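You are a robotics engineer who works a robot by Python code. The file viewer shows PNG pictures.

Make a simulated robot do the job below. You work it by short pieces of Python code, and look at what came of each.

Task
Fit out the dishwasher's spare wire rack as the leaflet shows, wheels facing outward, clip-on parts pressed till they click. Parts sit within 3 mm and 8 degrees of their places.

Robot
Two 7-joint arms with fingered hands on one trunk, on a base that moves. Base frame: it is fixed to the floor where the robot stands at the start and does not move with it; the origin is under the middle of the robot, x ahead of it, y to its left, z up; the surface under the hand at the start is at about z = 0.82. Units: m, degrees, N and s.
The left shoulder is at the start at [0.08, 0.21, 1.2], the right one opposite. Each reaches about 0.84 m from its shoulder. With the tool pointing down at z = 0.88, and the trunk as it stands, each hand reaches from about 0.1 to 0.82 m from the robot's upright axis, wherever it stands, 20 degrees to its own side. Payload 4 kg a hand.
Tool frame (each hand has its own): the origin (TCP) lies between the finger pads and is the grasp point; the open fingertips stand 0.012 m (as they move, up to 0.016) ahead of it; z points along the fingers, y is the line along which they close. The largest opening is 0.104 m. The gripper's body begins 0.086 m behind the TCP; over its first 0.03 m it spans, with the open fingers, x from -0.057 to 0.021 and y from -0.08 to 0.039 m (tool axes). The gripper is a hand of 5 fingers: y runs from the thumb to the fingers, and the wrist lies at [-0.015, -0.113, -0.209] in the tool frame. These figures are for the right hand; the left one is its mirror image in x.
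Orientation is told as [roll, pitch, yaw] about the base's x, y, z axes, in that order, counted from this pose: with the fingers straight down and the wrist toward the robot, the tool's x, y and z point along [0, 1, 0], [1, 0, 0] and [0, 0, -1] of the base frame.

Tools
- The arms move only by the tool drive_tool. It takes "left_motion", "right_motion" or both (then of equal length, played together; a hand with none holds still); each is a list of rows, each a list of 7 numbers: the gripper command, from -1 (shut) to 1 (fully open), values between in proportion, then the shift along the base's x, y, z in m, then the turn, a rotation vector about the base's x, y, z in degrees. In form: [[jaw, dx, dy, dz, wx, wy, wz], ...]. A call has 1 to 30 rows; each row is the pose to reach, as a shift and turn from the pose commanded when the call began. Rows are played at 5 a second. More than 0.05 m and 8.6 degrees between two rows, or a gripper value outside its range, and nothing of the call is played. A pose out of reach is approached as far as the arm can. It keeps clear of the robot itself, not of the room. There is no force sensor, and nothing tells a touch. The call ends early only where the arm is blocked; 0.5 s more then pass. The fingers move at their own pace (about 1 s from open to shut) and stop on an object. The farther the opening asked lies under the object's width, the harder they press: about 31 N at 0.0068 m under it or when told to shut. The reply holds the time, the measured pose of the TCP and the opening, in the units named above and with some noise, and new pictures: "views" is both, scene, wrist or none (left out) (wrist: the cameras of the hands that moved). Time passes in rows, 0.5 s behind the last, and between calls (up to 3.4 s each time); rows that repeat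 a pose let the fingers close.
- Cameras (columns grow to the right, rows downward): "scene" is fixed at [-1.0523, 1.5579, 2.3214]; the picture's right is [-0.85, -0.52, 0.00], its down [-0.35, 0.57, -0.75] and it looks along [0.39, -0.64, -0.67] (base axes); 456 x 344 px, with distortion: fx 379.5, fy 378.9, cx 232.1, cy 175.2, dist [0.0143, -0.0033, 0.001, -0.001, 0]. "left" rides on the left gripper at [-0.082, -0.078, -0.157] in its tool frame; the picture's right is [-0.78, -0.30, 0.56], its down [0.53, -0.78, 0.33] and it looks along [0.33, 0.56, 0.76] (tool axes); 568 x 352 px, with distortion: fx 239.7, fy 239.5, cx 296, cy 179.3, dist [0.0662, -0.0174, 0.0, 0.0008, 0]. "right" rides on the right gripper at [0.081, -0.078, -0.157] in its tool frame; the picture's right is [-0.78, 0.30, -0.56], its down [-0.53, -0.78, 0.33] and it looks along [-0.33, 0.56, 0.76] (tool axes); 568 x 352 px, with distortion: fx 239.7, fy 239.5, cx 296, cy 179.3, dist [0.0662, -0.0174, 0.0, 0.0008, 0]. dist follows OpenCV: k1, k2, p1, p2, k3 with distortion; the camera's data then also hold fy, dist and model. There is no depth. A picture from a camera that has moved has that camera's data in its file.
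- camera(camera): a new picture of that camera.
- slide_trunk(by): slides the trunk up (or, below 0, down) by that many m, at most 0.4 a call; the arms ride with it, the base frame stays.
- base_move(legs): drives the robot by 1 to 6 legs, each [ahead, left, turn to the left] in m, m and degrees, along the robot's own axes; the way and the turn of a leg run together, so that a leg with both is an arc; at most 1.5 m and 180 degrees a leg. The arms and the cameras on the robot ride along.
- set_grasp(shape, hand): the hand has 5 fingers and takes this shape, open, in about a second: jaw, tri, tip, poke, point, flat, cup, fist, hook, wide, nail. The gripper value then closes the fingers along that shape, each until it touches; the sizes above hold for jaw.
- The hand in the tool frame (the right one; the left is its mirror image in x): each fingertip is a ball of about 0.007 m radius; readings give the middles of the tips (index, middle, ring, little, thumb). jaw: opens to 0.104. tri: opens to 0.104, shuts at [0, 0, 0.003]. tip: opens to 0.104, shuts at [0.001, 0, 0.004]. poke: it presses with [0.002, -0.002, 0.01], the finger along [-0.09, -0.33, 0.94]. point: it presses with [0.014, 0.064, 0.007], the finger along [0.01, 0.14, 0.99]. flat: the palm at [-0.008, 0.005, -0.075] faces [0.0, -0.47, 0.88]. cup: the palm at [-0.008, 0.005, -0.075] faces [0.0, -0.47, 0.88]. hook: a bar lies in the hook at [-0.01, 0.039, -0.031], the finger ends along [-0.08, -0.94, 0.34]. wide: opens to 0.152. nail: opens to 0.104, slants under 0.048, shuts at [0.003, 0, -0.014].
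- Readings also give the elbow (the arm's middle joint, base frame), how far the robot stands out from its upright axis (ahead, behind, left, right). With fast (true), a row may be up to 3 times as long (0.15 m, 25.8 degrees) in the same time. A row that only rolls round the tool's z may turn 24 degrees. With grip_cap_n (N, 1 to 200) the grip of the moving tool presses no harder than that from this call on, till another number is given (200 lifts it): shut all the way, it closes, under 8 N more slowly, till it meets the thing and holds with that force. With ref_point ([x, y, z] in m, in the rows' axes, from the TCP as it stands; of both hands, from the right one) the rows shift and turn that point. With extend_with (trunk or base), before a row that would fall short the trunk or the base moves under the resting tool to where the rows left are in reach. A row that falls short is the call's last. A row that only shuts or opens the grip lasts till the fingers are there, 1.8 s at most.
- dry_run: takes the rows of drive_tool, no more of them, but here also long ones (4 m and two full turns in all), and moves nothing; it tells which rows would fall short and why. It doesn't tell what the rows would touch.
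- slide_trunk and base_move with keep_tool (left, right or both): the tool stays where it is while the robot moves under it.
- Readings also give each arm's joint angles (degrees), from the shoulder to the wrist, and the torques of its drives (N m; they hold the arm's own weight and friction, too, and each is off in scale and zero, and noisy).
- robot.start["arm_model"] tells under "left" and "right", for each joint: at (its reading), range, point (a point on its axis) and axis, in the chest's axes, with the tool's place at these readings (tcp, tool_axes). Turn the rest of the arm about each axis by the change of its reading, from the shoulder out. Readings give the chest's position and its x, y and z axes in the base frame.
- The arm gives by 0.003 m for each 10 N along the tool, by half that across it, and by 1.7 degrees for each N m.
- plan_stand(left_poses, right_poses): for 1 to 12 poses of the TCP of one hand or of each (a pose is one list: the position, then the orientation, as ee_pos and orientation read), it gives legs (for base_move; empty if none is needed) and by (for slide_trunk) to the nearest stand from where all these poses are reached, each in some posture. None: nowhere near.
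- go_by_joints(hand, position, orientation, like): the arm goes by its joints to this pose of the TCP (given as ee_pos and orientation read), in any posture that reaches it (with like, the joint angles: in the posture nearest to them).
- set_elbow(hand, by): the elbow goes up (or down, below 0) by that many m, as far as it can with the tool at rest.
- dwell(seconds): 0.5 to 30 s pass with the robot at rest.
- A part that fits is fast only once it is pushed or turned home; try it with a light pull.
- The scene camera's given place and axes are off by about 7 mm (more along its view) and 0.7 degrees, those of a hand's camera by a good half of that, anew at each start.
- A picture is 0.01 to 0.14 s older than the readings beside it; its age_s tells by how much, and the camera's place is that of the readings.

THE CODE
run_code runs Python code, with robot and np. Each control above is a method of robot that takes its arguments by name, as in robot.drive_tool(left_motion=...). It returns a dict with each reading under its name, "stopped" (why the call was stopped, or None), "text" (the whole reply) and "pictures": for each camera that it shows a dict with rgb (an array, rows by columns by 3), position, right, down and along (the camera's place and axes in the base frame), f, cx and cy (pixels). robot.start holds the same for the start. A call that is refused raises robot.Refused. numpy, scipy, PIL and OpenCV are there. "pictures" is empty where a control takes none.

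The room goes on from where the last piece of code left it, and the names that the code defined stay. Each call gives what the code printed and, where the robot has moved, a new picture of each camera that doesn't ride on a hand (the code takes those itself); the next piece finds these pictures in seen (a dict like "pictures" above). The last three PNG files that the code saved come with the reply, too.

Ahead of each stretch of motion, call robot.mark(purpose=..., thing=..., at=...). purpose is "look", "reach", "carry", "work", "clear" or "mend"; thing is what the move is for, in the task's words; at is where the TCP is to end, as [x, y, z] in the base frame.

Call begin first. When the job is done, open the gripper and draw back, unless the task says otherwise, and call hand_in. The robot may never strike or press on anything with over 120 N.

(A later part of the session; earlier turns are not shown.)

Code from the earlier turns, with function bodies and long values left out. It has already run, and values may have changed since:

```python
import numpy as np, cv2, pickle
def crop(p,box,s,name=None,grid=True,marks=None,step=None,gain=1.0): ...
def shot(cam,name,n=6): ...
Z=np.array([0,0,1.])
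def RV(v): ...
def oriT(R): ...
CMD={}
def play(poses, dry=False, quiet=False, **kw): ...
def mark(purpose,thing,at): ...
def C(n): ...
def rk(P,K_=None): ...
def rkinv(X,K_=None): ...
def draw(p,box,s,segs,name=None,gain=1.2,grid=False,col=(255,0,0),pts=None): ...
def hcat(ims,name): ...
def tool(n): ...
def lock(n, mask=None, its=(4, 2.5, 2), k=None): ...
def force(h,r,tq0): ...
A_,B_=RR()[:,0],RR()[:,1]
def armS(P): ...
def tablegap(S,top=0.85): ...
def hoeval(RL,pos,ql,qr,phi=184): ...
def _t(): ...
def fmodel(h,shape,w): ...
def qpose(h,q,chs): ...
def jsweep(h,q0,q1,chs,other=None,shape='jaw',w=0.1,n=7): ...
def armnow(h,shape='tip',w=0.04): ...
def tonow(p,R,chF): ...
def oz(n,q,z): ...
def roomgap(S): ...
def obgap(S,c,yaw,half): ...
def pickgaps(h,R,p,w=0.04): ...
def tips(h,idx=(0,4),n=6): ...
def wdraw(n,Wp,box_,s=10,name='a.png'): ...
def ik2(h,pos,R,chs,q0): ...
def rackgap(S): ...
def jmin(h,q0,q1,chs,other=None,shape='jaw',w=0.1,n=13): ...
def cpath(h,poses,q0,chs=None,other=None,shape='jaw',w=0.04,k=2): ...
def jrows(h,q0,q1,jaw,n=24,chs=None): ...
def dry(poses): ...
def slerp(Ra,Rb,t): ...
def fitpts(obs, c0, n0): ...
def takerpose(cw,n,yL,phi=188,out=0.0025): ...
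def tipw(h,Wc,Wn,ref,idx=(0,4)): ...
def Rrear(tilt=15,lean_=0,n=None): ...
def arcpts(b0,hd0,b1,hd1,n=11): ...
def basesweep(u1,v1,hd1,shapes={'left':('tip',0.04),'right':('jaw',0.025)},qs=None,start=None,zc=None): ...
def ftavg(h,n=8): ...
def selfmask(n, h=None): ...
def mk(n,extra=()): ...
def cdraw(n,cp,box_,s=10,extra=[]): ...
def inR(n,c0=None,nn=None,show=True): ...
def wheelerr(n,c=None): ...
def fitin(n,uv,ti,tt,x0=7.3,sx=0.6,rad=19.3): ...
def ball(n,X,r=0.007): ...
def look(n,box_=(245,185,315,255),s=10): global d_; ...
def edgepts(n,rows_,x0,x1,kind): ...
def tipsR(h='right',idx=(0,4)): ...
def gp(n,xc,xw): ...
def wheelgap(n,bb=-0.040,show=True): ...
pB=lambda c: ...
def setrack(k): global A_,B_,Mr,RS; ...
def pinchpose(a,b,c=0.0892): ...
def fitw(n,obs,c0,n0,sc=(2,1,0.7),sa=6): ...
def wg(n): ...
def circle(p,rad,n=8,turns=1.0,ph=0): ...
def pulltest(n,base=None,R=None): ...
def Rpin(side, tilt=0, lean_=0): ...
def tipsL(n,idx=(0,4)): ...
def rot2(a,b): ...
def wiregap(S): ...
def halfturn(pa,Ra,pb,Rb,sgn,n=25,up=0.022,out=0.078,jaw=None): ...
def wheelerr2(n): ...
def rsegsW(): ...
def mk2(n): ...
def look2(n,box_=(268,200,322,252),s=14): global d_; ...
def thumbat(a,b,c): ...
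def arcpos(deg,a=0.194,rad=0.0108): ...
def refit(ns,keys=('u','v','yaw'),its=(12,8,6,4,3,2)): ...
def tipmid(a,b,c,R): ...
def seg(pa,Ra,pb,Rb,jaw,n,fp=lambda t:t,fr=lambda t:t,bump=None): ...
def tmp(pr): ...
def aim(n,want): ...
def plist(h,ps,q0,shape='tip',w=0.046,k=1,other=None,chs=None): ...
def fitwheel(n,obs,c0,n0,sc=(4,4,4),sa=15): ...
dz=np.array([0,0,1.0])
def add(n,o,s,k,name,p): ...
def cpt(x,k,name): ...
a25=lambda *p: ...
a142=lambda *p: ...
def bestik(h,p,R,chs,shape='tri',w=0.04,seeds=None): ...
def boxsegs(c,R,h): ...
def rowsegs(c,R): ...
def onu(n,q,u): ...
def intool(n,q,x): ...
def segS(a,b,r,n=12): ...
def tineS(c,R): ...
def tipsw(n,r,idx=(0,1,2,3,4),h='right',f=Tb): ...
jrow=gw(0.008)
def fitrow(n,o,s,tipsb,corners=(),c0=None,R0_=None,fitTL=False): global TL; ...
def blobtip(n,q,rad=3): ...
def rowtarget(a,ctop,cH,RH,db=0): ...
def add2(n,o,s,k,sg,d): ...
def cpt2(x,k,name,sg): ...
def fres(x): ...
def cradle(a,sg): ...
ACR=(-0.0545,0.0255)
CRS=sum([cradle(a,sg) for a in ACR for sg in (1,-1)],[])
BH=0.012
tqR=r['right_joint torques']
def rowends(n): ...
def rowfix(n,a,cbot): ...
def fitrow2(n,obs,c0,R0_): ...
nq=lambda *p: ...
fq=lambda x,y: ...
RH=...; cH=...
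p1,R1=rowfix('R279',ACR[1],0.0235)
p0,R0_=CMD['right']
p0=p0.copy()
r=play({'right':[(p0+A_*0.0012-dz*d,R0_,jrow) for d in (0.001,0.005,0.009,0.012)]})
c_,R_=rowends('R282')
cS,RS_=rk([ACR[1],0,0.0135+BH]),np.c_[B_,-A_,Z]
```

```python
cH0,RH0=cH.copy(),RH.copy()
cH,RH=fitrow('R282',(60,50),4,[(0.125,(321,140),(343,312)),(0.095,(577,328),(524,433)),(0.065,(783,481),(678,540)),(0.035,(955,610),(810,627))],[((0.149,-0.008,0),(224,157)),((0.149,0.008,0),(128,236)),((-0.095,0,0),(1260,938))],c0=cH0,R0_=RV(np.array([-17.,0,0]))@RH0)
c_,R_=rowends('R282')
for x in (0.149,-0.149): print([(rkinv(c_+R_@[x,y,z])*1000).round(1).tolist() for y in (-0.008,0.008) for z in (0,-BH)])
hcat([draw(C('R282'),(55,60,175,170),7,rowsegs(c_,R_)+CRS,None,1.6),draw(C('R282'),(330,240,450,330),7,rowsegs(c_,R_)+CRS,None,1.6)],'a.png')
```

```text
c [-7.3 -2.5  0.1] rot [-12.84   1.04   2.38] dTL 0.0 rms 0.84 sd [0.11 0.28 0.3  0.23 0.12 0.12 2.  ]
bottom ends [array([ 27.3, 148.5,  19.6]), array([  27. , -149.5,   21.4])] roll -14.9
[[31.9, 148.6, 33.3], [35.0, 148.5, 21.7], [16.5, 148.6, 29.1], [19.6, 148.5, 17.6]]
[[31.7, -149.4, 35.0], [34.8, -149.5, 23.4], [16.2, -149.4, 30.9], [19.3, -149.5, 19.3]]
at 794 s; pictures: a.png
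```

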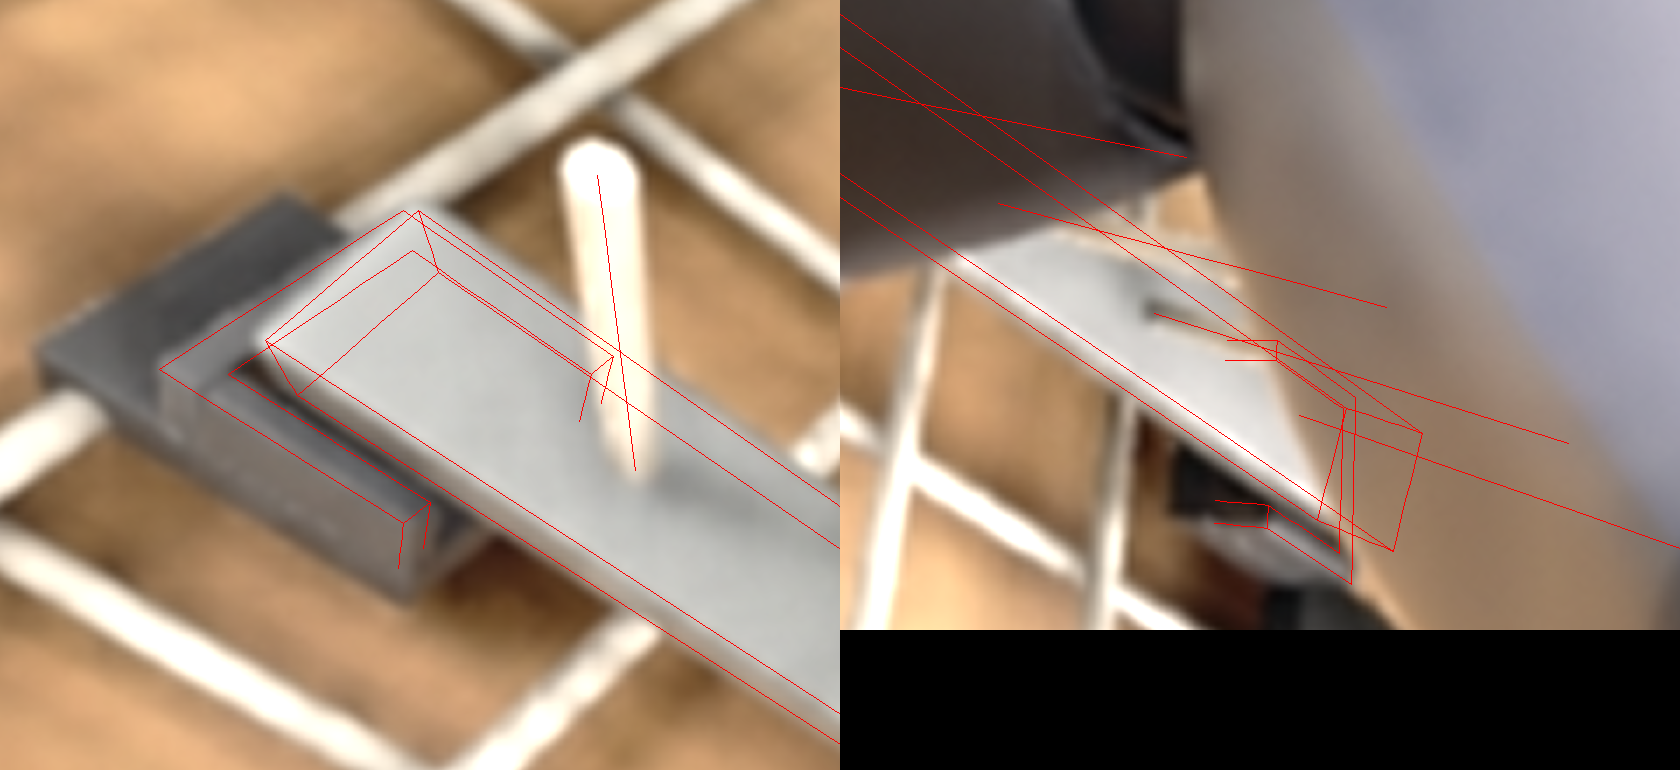

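```python
p0,R0_=CMD['right']; p0=p0.copy()
r=play({'right':[(p0+A_*da+dz*d,R0_,jrow) for da,d in ((-0.0003,0.005),(-0.002,0.006),(-0.0028,0.003),(-0.002,-0.002),(-0.0015,-0.004))]})
print(force('right',r,tqR)); print(r['right_fingertips'])
shot('right','R283'); lock('R283',mk('R283'),its=(4,3,2,2))
draw(C('R283'),(60,50,430,320),4,rowsegs(cS,RS_)+CRS,'a.png',1.3)
```

```text
t 795.7 stopped None base [0.0891, 0.1844, 19.6] chest [0.0898, 0.1885, 1.2015]
  right uvz [0.6949 0.315  0.8506] ori [-1.7 -2.3  5.7] err [2.5 0.  9.3] [ 0.1 -0.5  0.2] w 0.0173 elb [0.4   0.06  0.987] 
    q [-37.3, 47.8, -17.6, 53.4, -16.4, -73.5, 47.6] tq [1.03, 9.98, -0.4, 1.1, -0.1, -0.02, 0.14]
[-2.3 -1.8 12.2]
[[0.0062, 0.0135, 0.0027], [-0.0117, 0.0139, 0.002], [-0.0278, 0.0115, 0.0003], [-0.0432, 0.0138, -0.0121], [0.0001, -0.0157, 0.0036]]
lock R283 349 med 0.3 [ 1.2 -2.3 -1.7] [0.06 0.01 0.31]
at 796 s; pictures: scene, a.png
```

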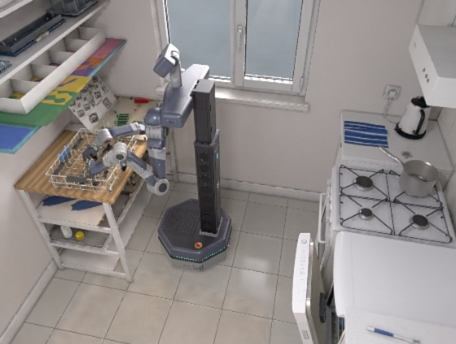

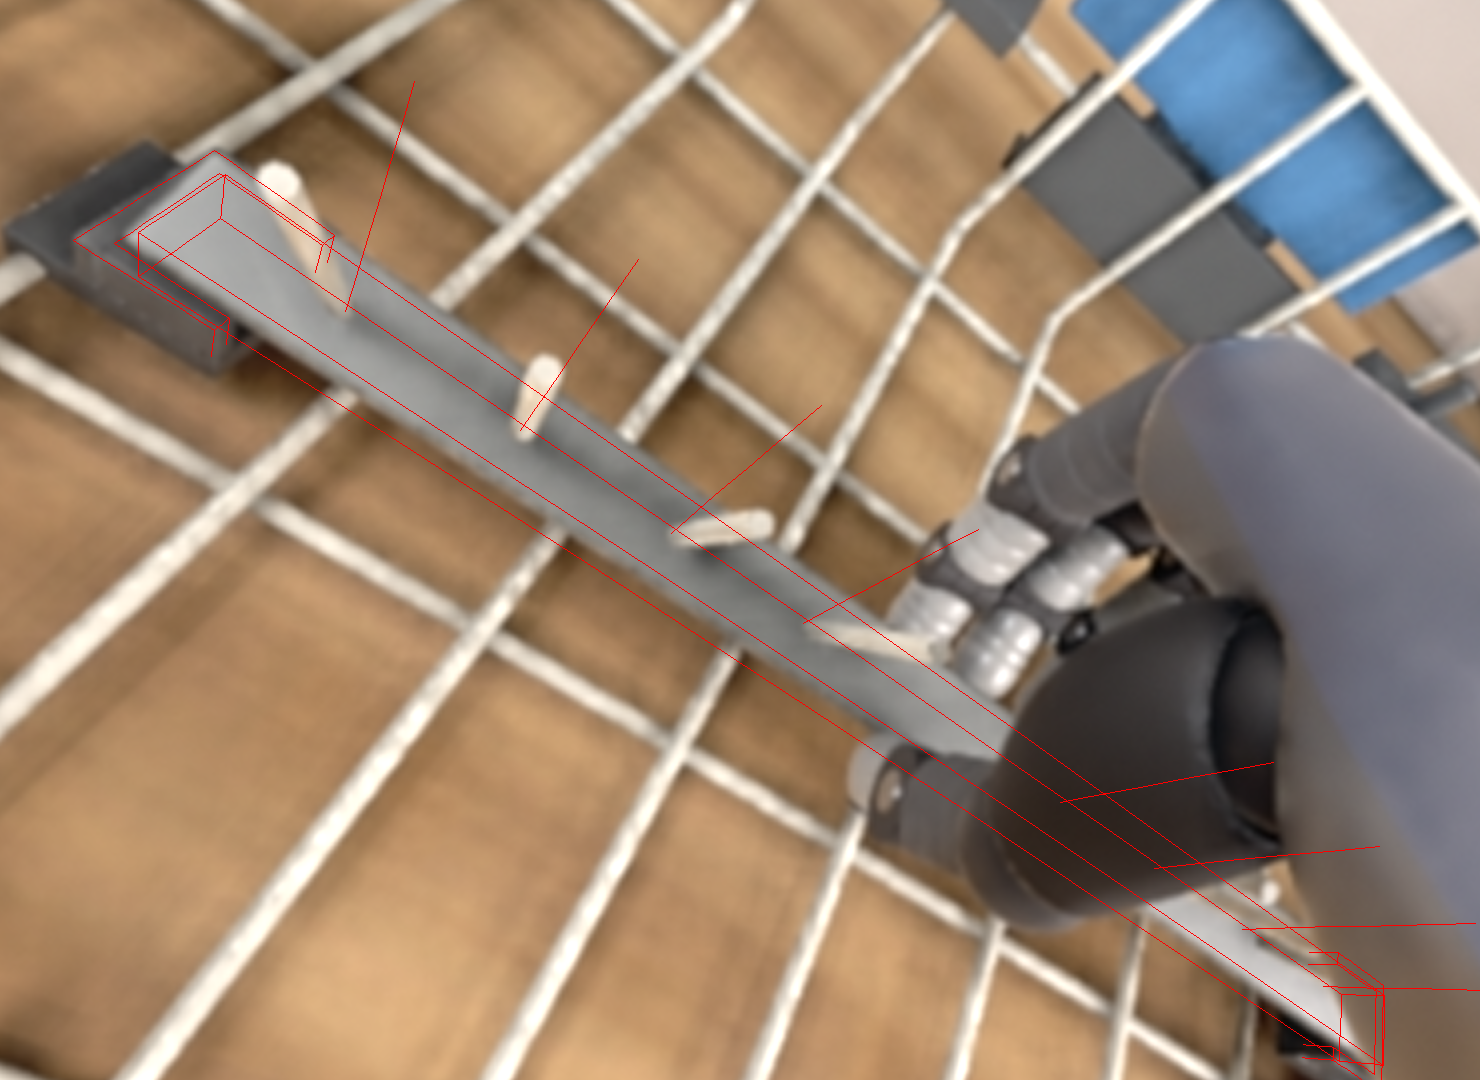

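```python
BW=0.017
cH,RH=fitrow('R283',(60,50),4,[(0.125,(277,181),(343,315)),(0.095,(545,370),(524,435)),(0.065,(760,525),(678,543)),(0.035,(938,648),(810,630))],[((0.149,-0.0085,0),(218,152)),((0.149,0.0085,0),(125,240)),((-0.095,0,0),(1262,942))],c0=np.array([-0.007,-0.003,-0.001]),R0_=RV(np.array([-22.,0,0]))@RH0)
c_,R_=rowends('R283')
for x in (0.149,-0.149): print([(rkinv(c_+R_@[x,y,z])*1000).round(1).tolist() for y in (-0.0085,0.0085) for z in (0,-BH)])
print('tips in bar frame',[(RH.T@(np.array(t)-cH)*1000).round(1).tolist() for t in r['right_fingertips']])
hcat([draw(C('R283'),(55,60,175,170),7,rowsegs(c_,R_)+CRS,None,1.6),draw(C('R283'),(330,240,450,330),7,rowsegs(c_,R_)+CRS,None,1.6)],'a.png')
```

```text
c [-7.5 -3.3 -0.6] rot [-19.16   1.01   2.34] dTL 0.0 rms 0.75 sd [0.11 0.27 0.3  0.22 0.12 0.11 2.  ]
bottom ends [array([ 27. , 148.4,  18.8]), array([  27.3, -149.6,   20. ])] roll -21.5
[[30.5, 148.4, 33.1], [34.9, 148.4, 21.9], [14.7, 148.4, 26.9], [19.1, 148.4, 15.7]]
[[30.8, -149.5, 34.3], [35.2, -149.6, 23.1], [15.0, -149.6, 28.0], [19.4, -149.6, 16.9]]
tips in bar frame [[14.3, -14.1, -8.8], [-3.6, -15.5, -8.1], [-19.7, -14.5, -5.5], [-34.7, -21.4, 5.6], [7.1, 13.4, -0.0]]
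at 796 s; pictures: a.png
```

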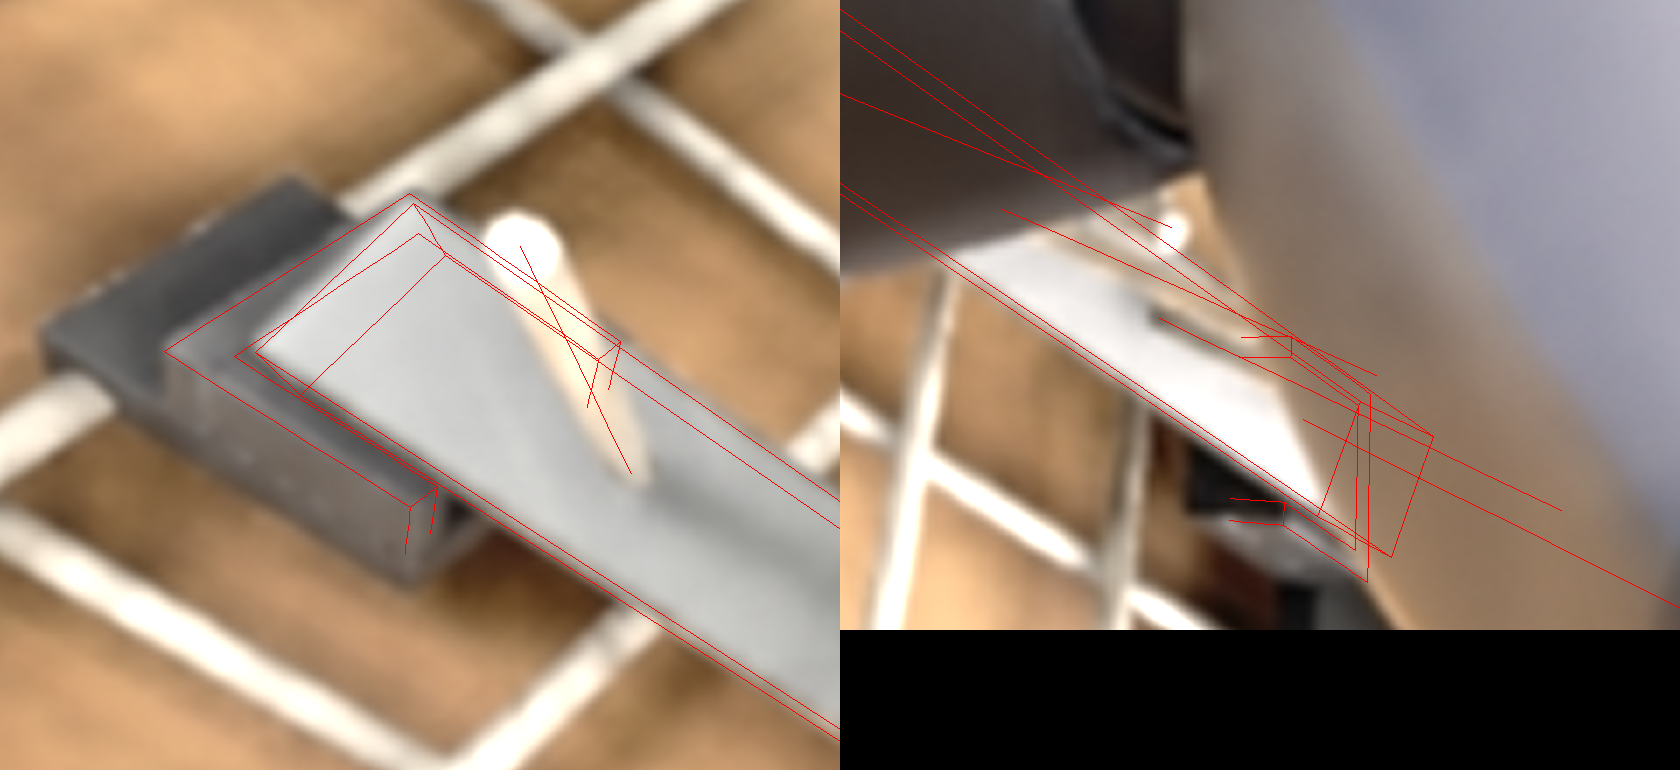

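```python
mark('mend','first tine row caught on the cradle walls', rk([0.0245,0.007,0.028]))
p0,R0_=CMD['right']; p0=p0.copy()
r=play({'right':[(p0+dz*d,R0_,jrow) for d in (0.006,0.011,0.015,0.0165)]})
print(force('right',r,tqR)); print(r['right_fingertips'])
shot('right','R284'); lock('R284',mk('R284'),its=(4,3,2,2))
crop(C('R284'),(60,50,430,320),4,'a.png',gain=1.3,grid=False)
```

```text
t 797.0 stopped None base [0.0891, 0.1844, 19.6] chest [0.0921, 0.1909, 1.2025]
  right uvz [0.6949 0.3147 0.8608] ori [-1.9 -1.5  5.6] err [ 2.5 -0.3  3. ] [-0.2  0.3  0. ] w 0.0167 elb [0.398 0.063 0.986] 
    q [-37.2, 48.3, -17.3, 54.9, -15.9, -75.7, 46.4] tq [1.15, 16.73, -0.05, 4.07, -1.13, 0.02, 0.1]
[0.1 1.4 0.4]
[[0.0062, 0.0152, 0.0049], [-0.0108, 0.0154, 0.0034], [-0.0274, 0.0144, 0.0], [-0.0432, 0.0138, -0.0121], [-0.0002, -0.0138, 0.0019]]
lock R284 353 med 0.28 [ 0.4 -1.6 -1. ] [0.01 0.07 0.24]
at 797 s; pictures: scene, a.png
```

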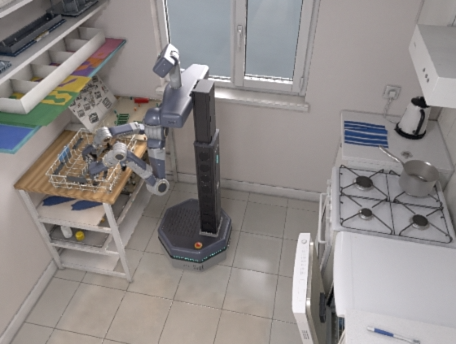

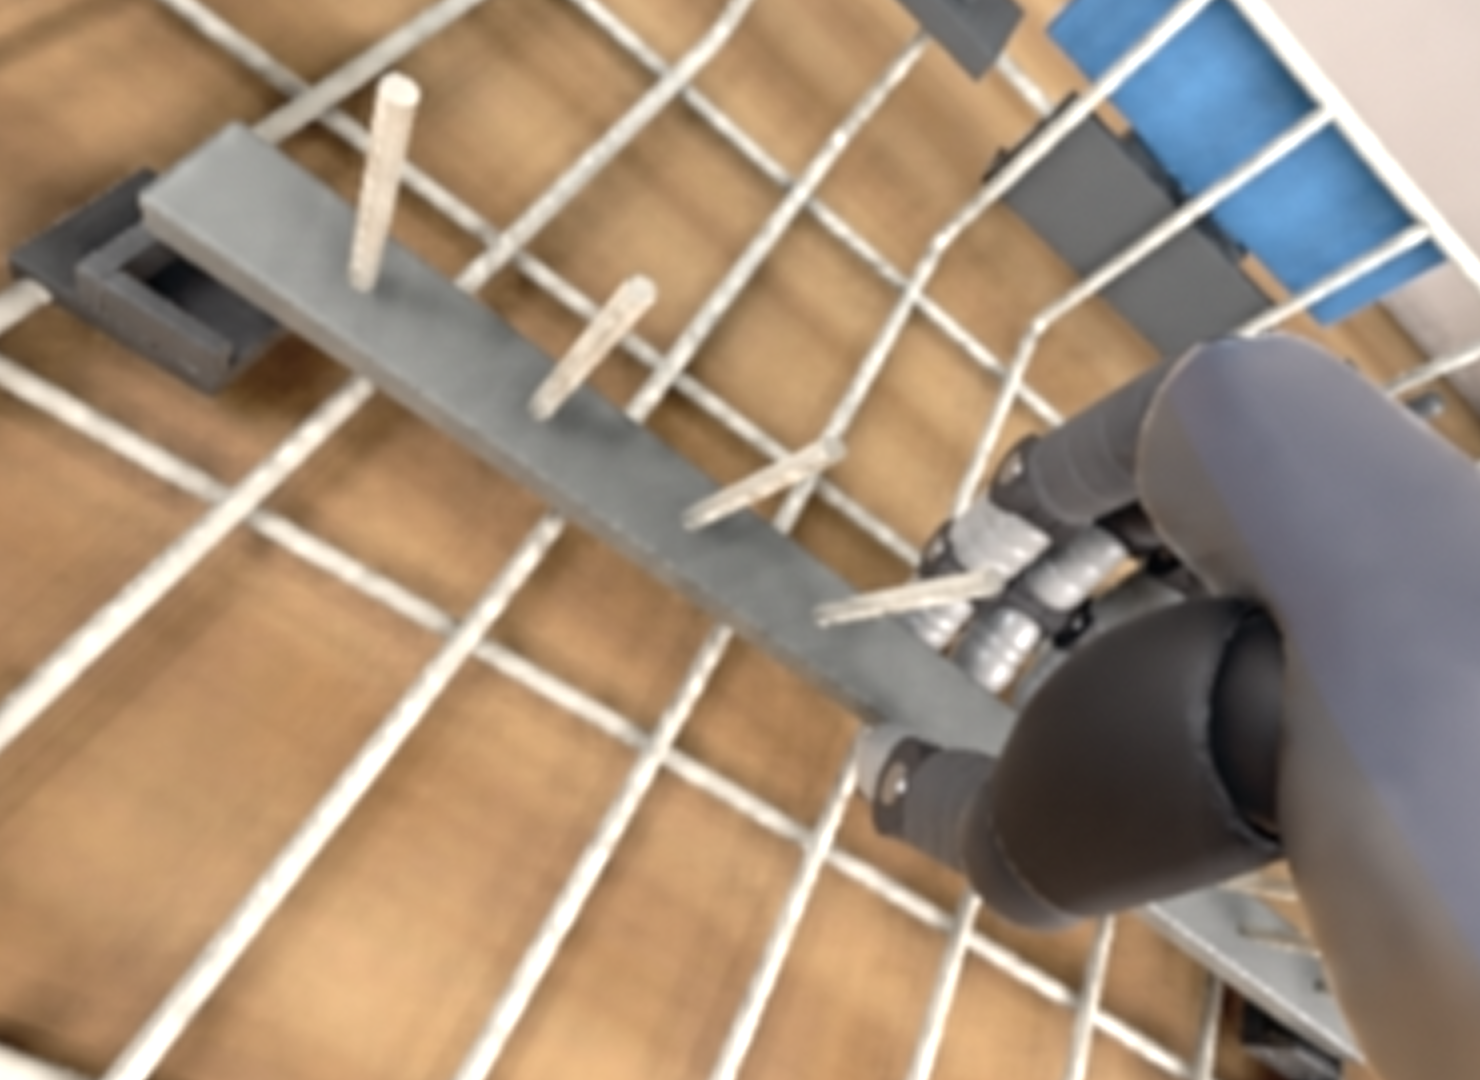

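```python
cH,RH=fitrow('R284',(60,50),4,[(0.125,(399,92),(363,287)),(0.095,(639,291),(542,414)),(0.065,(831,450),(692,521)),(0.035,(990,582),(820,617))],[((0.149,-0.0085,0),(237,121)),((0.149,0.0085,0),(141,197)),((-0.095,0,0),(1243,932)),((-0.125,0,0),(1321,987))],c0=np.array([-0.007,-0.001,0.0]),R0_=RV(np.array([-8.,0,0]))@RH0)
c_,R_=rowends('R284')
for x in (0.149,-0.149): print([(rkinv(c_+R_@[x,y,z])*1000).round(1).tolist() for y in (-0.0085,0.0085) for z in (0,-BH)])
print('tips in bar frame',[(RH.T@(np.array(t)-cH)*1000).round(1).tolist() for t in r['right_fingertips']])
hcat([draw(C('R284'),(55,60,175,170),7,rowsegs(c_,R_)+CRS,None,1.6),draw(C('R284'),(330,240,450,330),7,rowsegs(c_,R_)+CRS,None,1.6)],'a.png')
```

```text
c [-7.5 -0.5  0.6] rot [-8.54  3.89  2.75] dTL 0.0 rms 0.69 sd [0.1  0.23 0.25 0.23 0.1  0.1  2.  ]
bottom ends [array([ 27.4, 148.3,  33.5]), array([  26.2, -149.5,   21.8])] roll -10.1
[[33.6, 147.7, 46.8], [35.7, 148.2, 35.0], [16.9, 147.9, 43.9], [19.0, 148.3, 32.0]]
[[32.5, -150.1, 35.1], [34.6, -149.6, 23.3], [15.7, -149.9, 32.1], [17.8, -149.4, 20.3]]
tips in bar frame [[14.1, -14.2, -7.4], [-2.8, -15.5, -4.9], [-19.1, -15.9, -0.3], [-34.0, -17.9, 12.7], [6.7, 13.7, 0.3]]
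at 797 s; pictures: a.png
```

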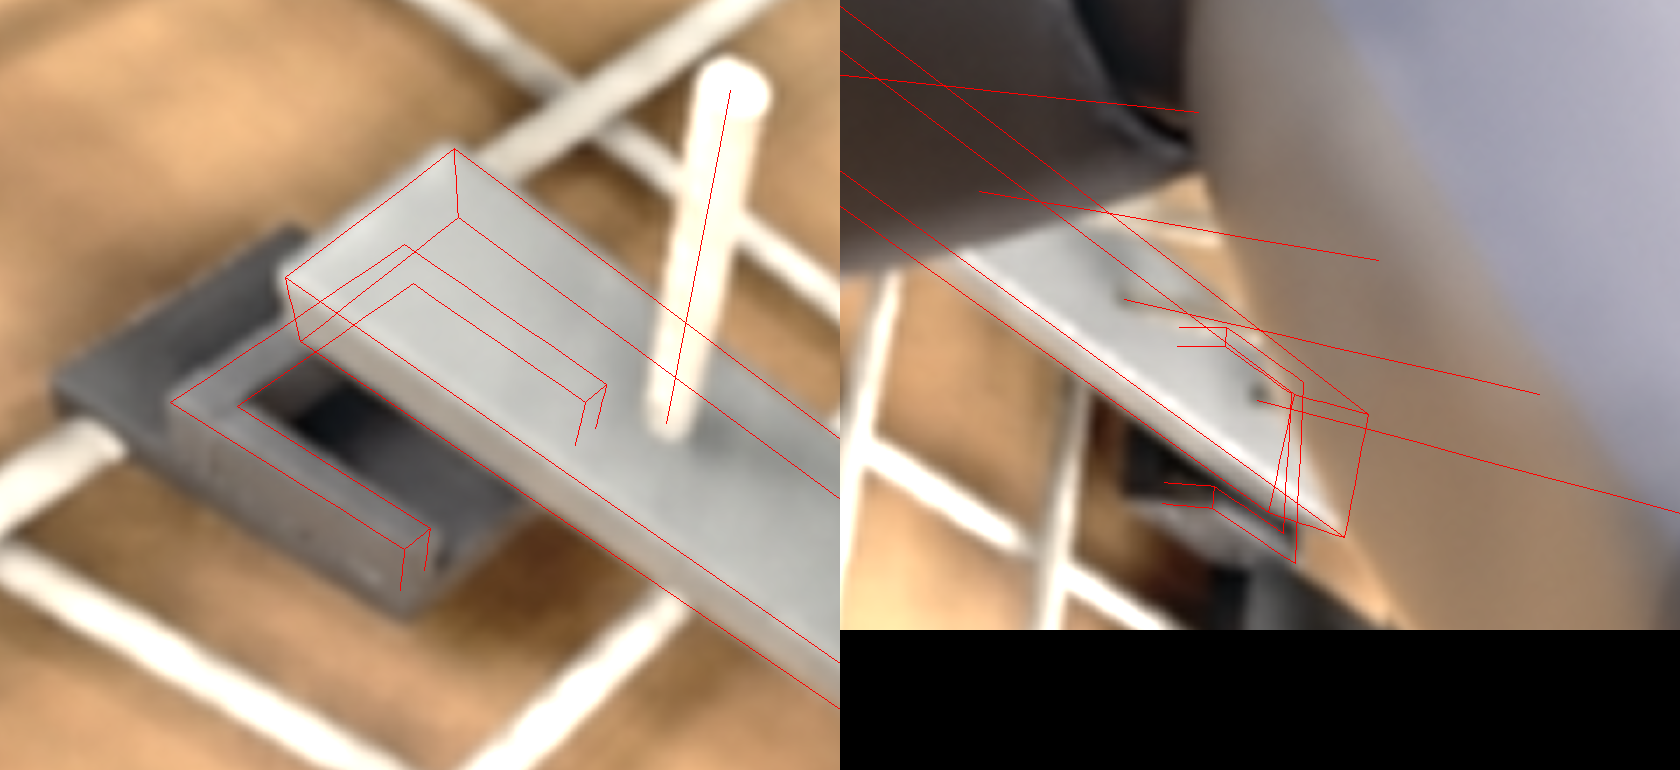

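```python
mark('carry','first tine row', rk([0.0245,0.007,0.028]))
p0,R0_=CMD['right']; p0=p0.copy()
R1=RV(A_*-1.6)@RV(Z*0.15)@R0_
r=play({'right':[(p0-A_*0.0012-dz*0.002,slerp(R0_,R1,0.6),jrow),(p0-A_*0.0018-dz*0.005,R1,jrow),(p0-A_*0.002-dz*0.008,R1,jrow)]})
print(force('right',r,tqR))
shot('right','R285'); lock('R285',mk('R285'),its=(4,3,2,2))
draw(C('R285'),(60,50,430,320),4,CRS,'a.png',1.3)
```

```text
t 798.0 stopped None base [0.0891, 0.1843, 19.6] chest [0.0923, 0.1906, 1.2025]
  right uvz [0.6927 0.3148 0.8522] ori [-3.3 -1.5  6.1] err [ 2.3 -0.   2.4] [0.  0.3 0.4] w 0.0166 elb [0.4   0.063 0.987] 
    q [-37.8, 48.4, -17.9, 53.3, -16.7, -75.2, 46.9] tq [0.26, 16.22, -0.38, 3.79, -0.56, 0.08, 0.17]
[ 1.1 -0.2  1.6]
lock R285 336 med 0.28 [ 0.  -1.3 -0.2] [0.06 0.09 0.37]
at 798 s; pictures: scene, a.png
```

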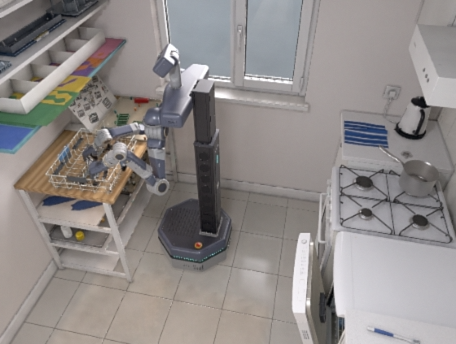

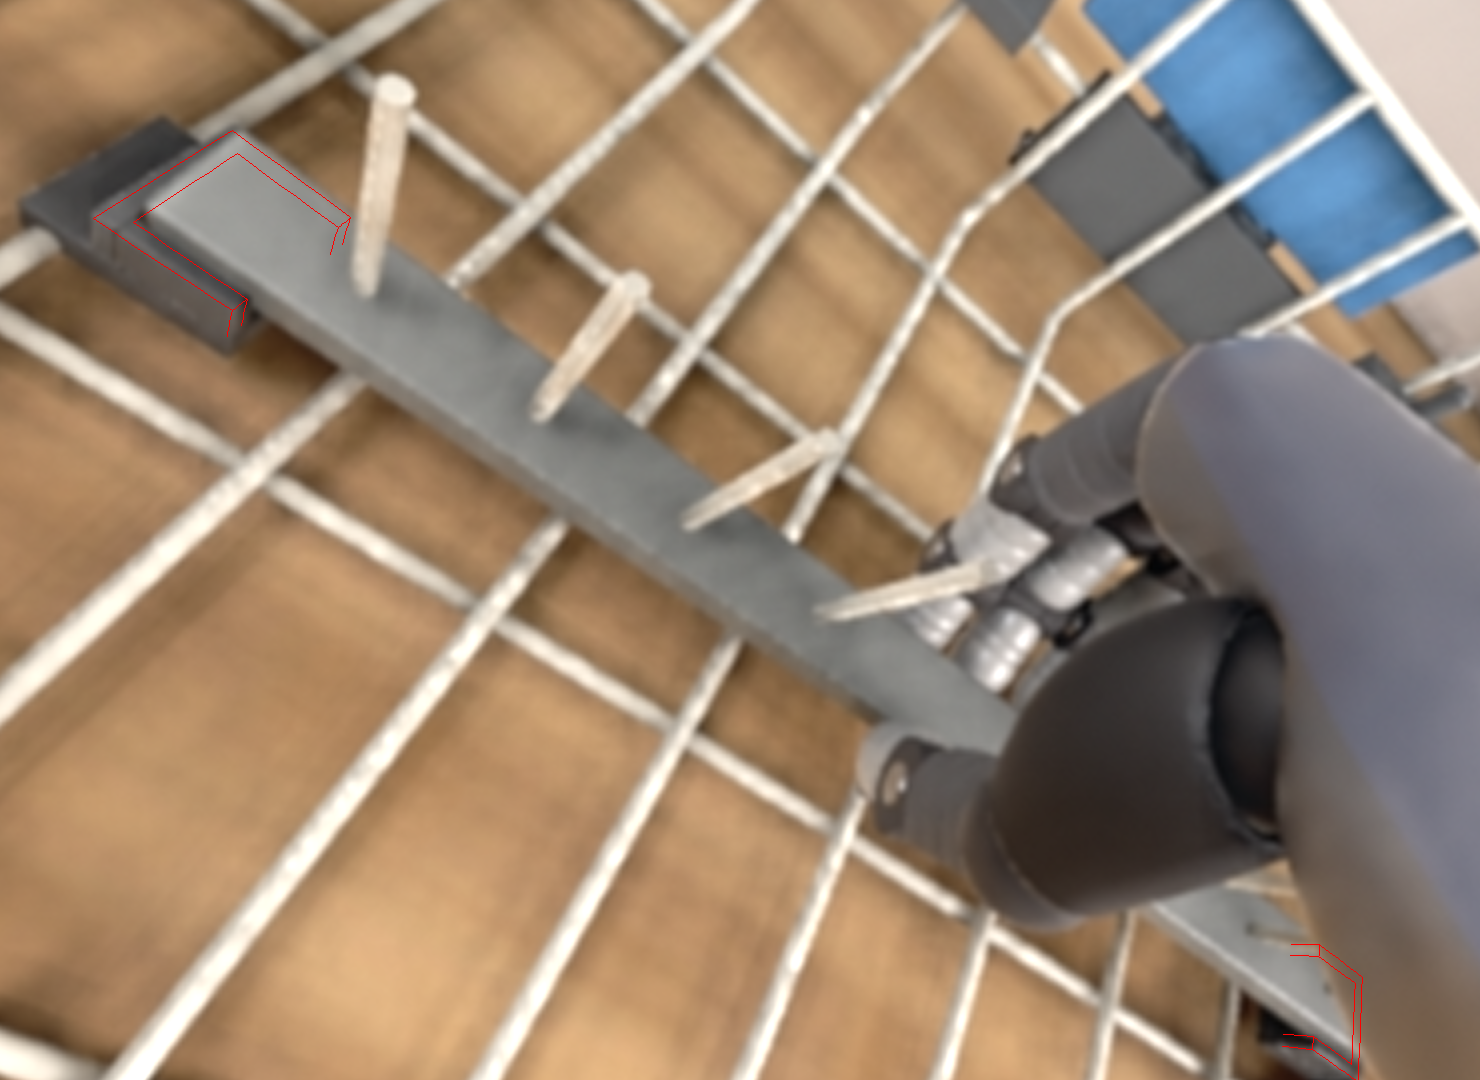

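```python
BW=0.018
cH,RH=fitrow('R285',(60,50),4,[(0.125,(395,92),(366,292)),(0.095,(632,288),(541,417)),(0.065,(825,444),(690,524)),(0.035,(987,573),(820,614))],[((0.149,-0.009,0),(237,126)),((0.149,0.009,0),(145,204)),((-0.095,0,0),(1252,931)),((-0.125,0,0),(1329,988))],c0=cH,R0_=RH)
c_,R_=rowends('R285')
for x in (0.149,-0.149): print([(rkinv(c_+R_@[x,y,z])*1000).round(1).tolist() for y in (-0.009,0.009) for z in (0,-BH)])
hcat([draw(C('R285'),(55,60,175,170),7,rowsegs(c_,R_)+CRS,None,1.6),draw(C('R285'),(330,240,450,330),7,rowsegs(c_,R_)+CRS,None,1.6)],'a.png')
```

```text
c [-7.6 -0.2  0.5] rot [-8.04  2.92  2.74] dTL 0.0 rms 1.0 sd [0.1  0.23 0.25 0.23 0.1  0.11 2.  ]
bottom ends [array([ 25.4, 148.6,  19.6]), array([  25.5, -149.4,   19.8])] roll -9.7
[[32.2, 148.6, 32.9], [34.3, 148.6, 21.1], [14.5, 148.6, 29.9], [16.5, 148.6, 18.1]]
[[32.3, -149.4, 33.1], [34.4, -149.4, 21.3], [14.6, -149.4, 30.1], [16.6, -149.4, 18.2]]
at 798 s; pictures: a.png
```

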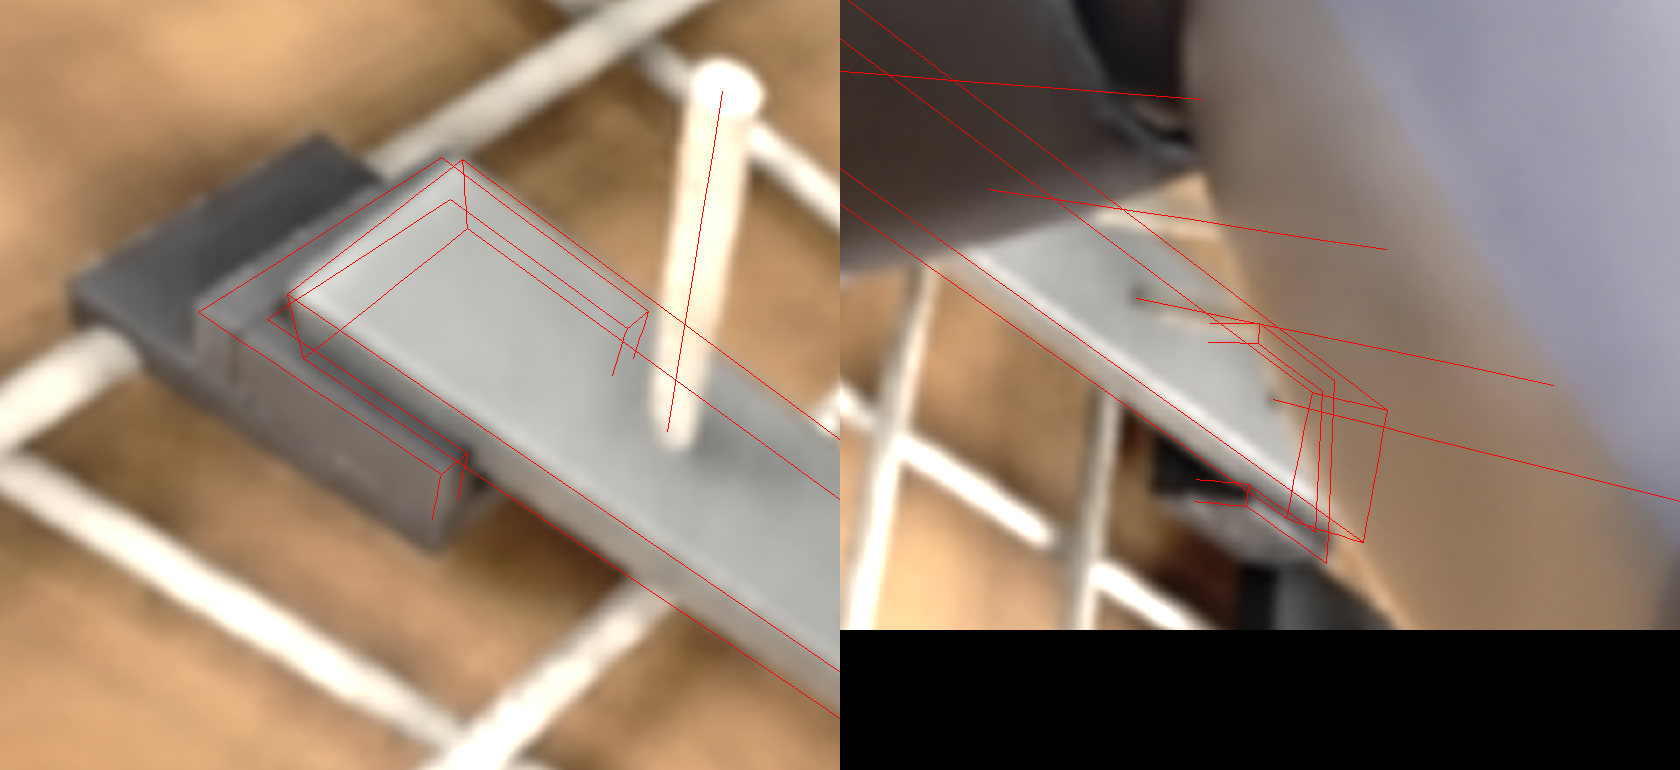

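```python
p0,R0_=CMD['right']; p0=p0.copy(); tp,tR=tool('R285')
piv=p0+(c_+R_@[0,0.009,-BH]-tp)
piv=piv-B_*((piv-p0)@B_)
def rolled(th,da,d):
    Q=RV(B_*th); return (piv+Q@(p0-piv)+A_*da-dz*d,Q@R0_,jrow)
r=play({'right':[rolled(1.5,-0.0012,0.0005),rolled(4,-0.0018,0.002),rolled(6,-0.0018,0.004)]})
print(force('right',r,tqR))
shot('right','R286'); lock('R286',mk('R286'),its=(4,3,2,2))
draw(C('R286'),(60,50,430,320),4,CRS,'a.png',1.3)
```

```text
t 798.9 stopped None base [0.0892, 0.1844, 19.6] chest [0.0926, 0.1911, 1.2025]
  right uvz [0.6939 0.3133 0.8484] ori [-2.9  4.2  6.1] err [ 3.9 -1.6  3.4] [ 0.3 -0.   0.3] w 0.0173 elb [0.409 0.069 1.001] 
    q [-37.7, 51.7, -15.7, 48.5, -12.2, -76.5, 43.7] tq [-0.35, 14.65, -0.47, 3.97, 0.0, -0.33, 0.13]
[ 4.1 -0.1  2. ]
lock R286 348 med 0.32 [ 0.7 -1.9 -1.4] [0.07 0.1  0.42]
at 799 s; pictures: scene, a.png
```

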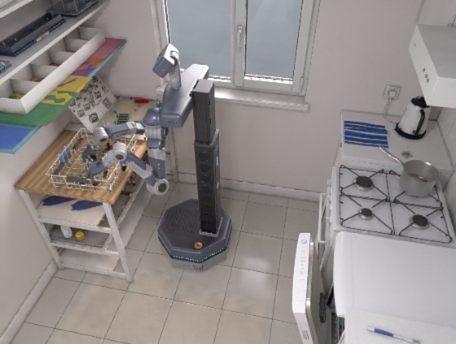

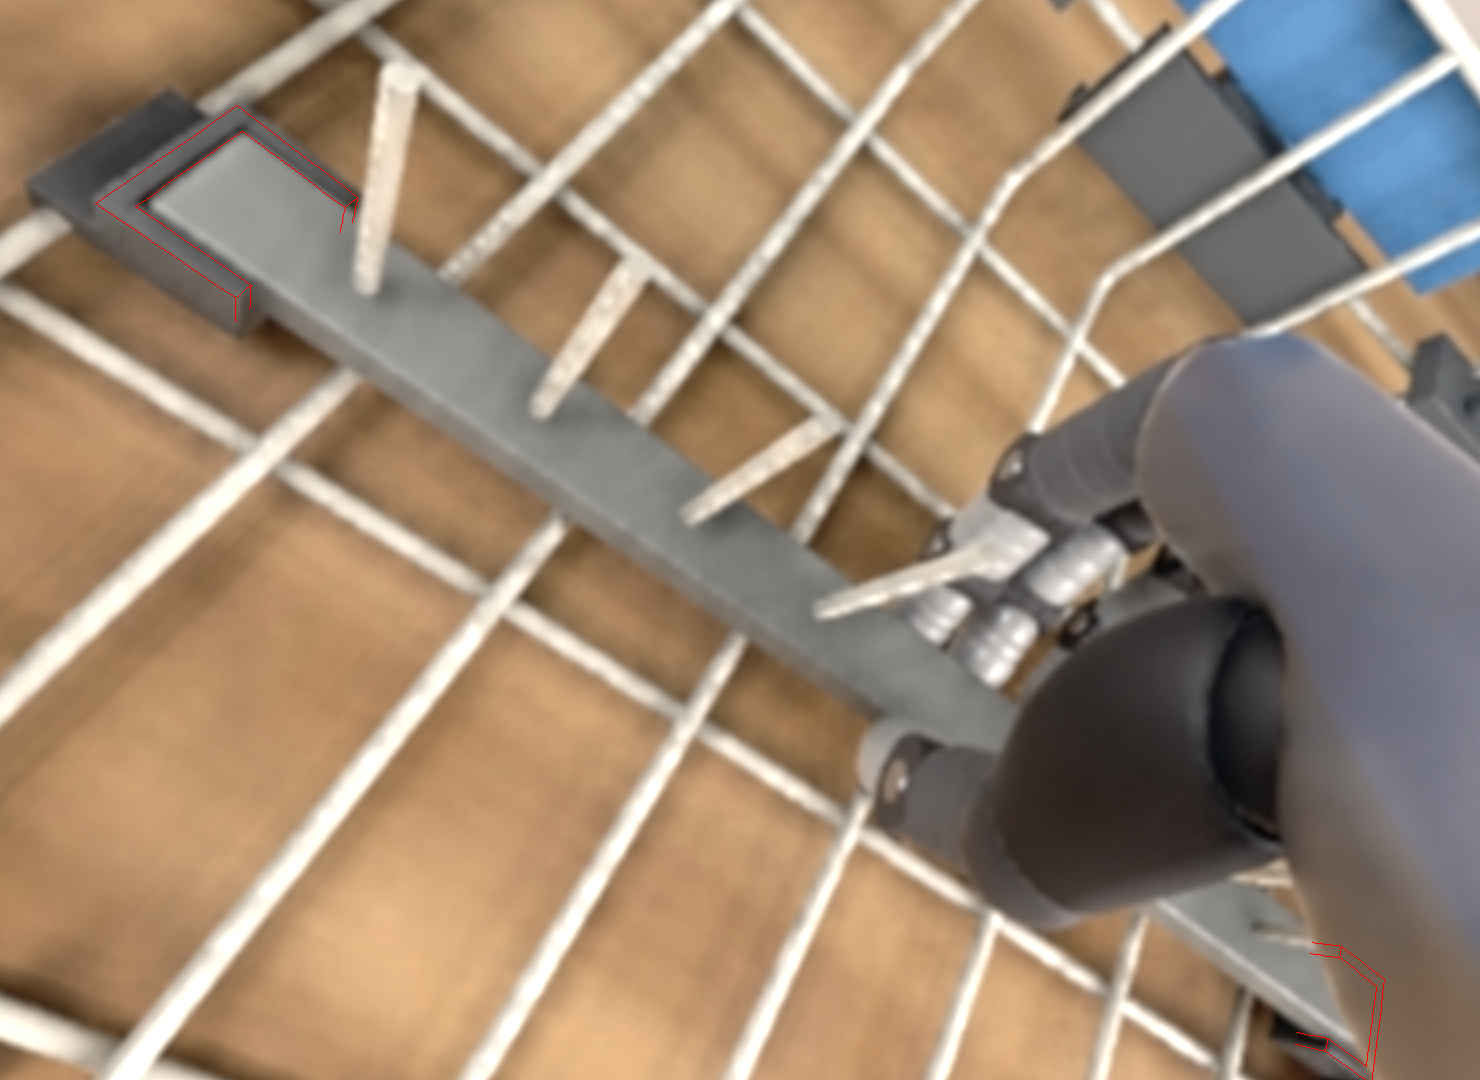

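```python
cH,RH=fitrow('R286',(60,50),4,[(0.125,(401,77),(366,290)),(0.095,(635,270),(541,413)),(0.065,(824,425),(690,518)),(0.035,(986,553),(820,611))],[((0.149,-0.009,0),(243,130)),((0.149,0.009,0),(150,203)),((-0.095,0,0),(1257,927))],c0=cH,R0_=RH)
c_,R_=rowends('R286')
mark('work','press first tine row into its cradles', rk([0.0255,0.007,0.024]))
p0,R0_=CMD['right']; p0=p0.copy()
r=play({'right':[(p0+A_*0.0012-dz*d,R0_,jrow) for d in (0.003,0.007,0.011,0.012)]})
print(force('right',r,tqR)); print(r['right_fingertips'])
shot('right','R287'); lock('R287',mk('R287'),its=(4,3,2,2))
draw(C('R287'),(60,50,430,320),4,CRS,'a.png',1.3)
```

```text
c [-7.3  0.7  0.4] rot [-6.01  2.14  2.89] dTL 0.0 rms 0.92 sd [0.11 0.29 0.3  0.25 0.12 0.13 2.  ]
bottom ends [array([ 25. , 148.7,  13.4]), array([  25. , -149.3,   16.9])] roll -1.9
t 799.9 stopped None base [0.0891, 0.1843, 19.6] chest [0.0903, 0.1891, 1.2024]
  right uvz [0.695  0.3139 0.8415] ori [-2.7  3.6  6.2] err [ 3.8 -1.   8.5] [ 0.5 -0.6  0.4] w 0.018 elb [0.409 0.069 1.001] 
    q [-37.7, 51.6, -15.7, 47.3, -12.4, -74.9, 44.0] tq [0.64, 10.2, -0.82, 1.29, 0.17, -0.32, 0.12]
[ 0.6 -1.1 11. ]
[[0.0057, 0.0156, 0.0024], [-0.0098, 0.014, 0.0016], [-0.0281, 0.0141, -0.0013], [-0.0432, 0.0138, -0.0121], [-0.0005, -0.0135, 0.0028]]
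lock R287 344 med 0.29 [ 0.6 -1.7 -0.2] [0.09 0.14 0.37]
at 800 s; pictures: scene, a.png
```

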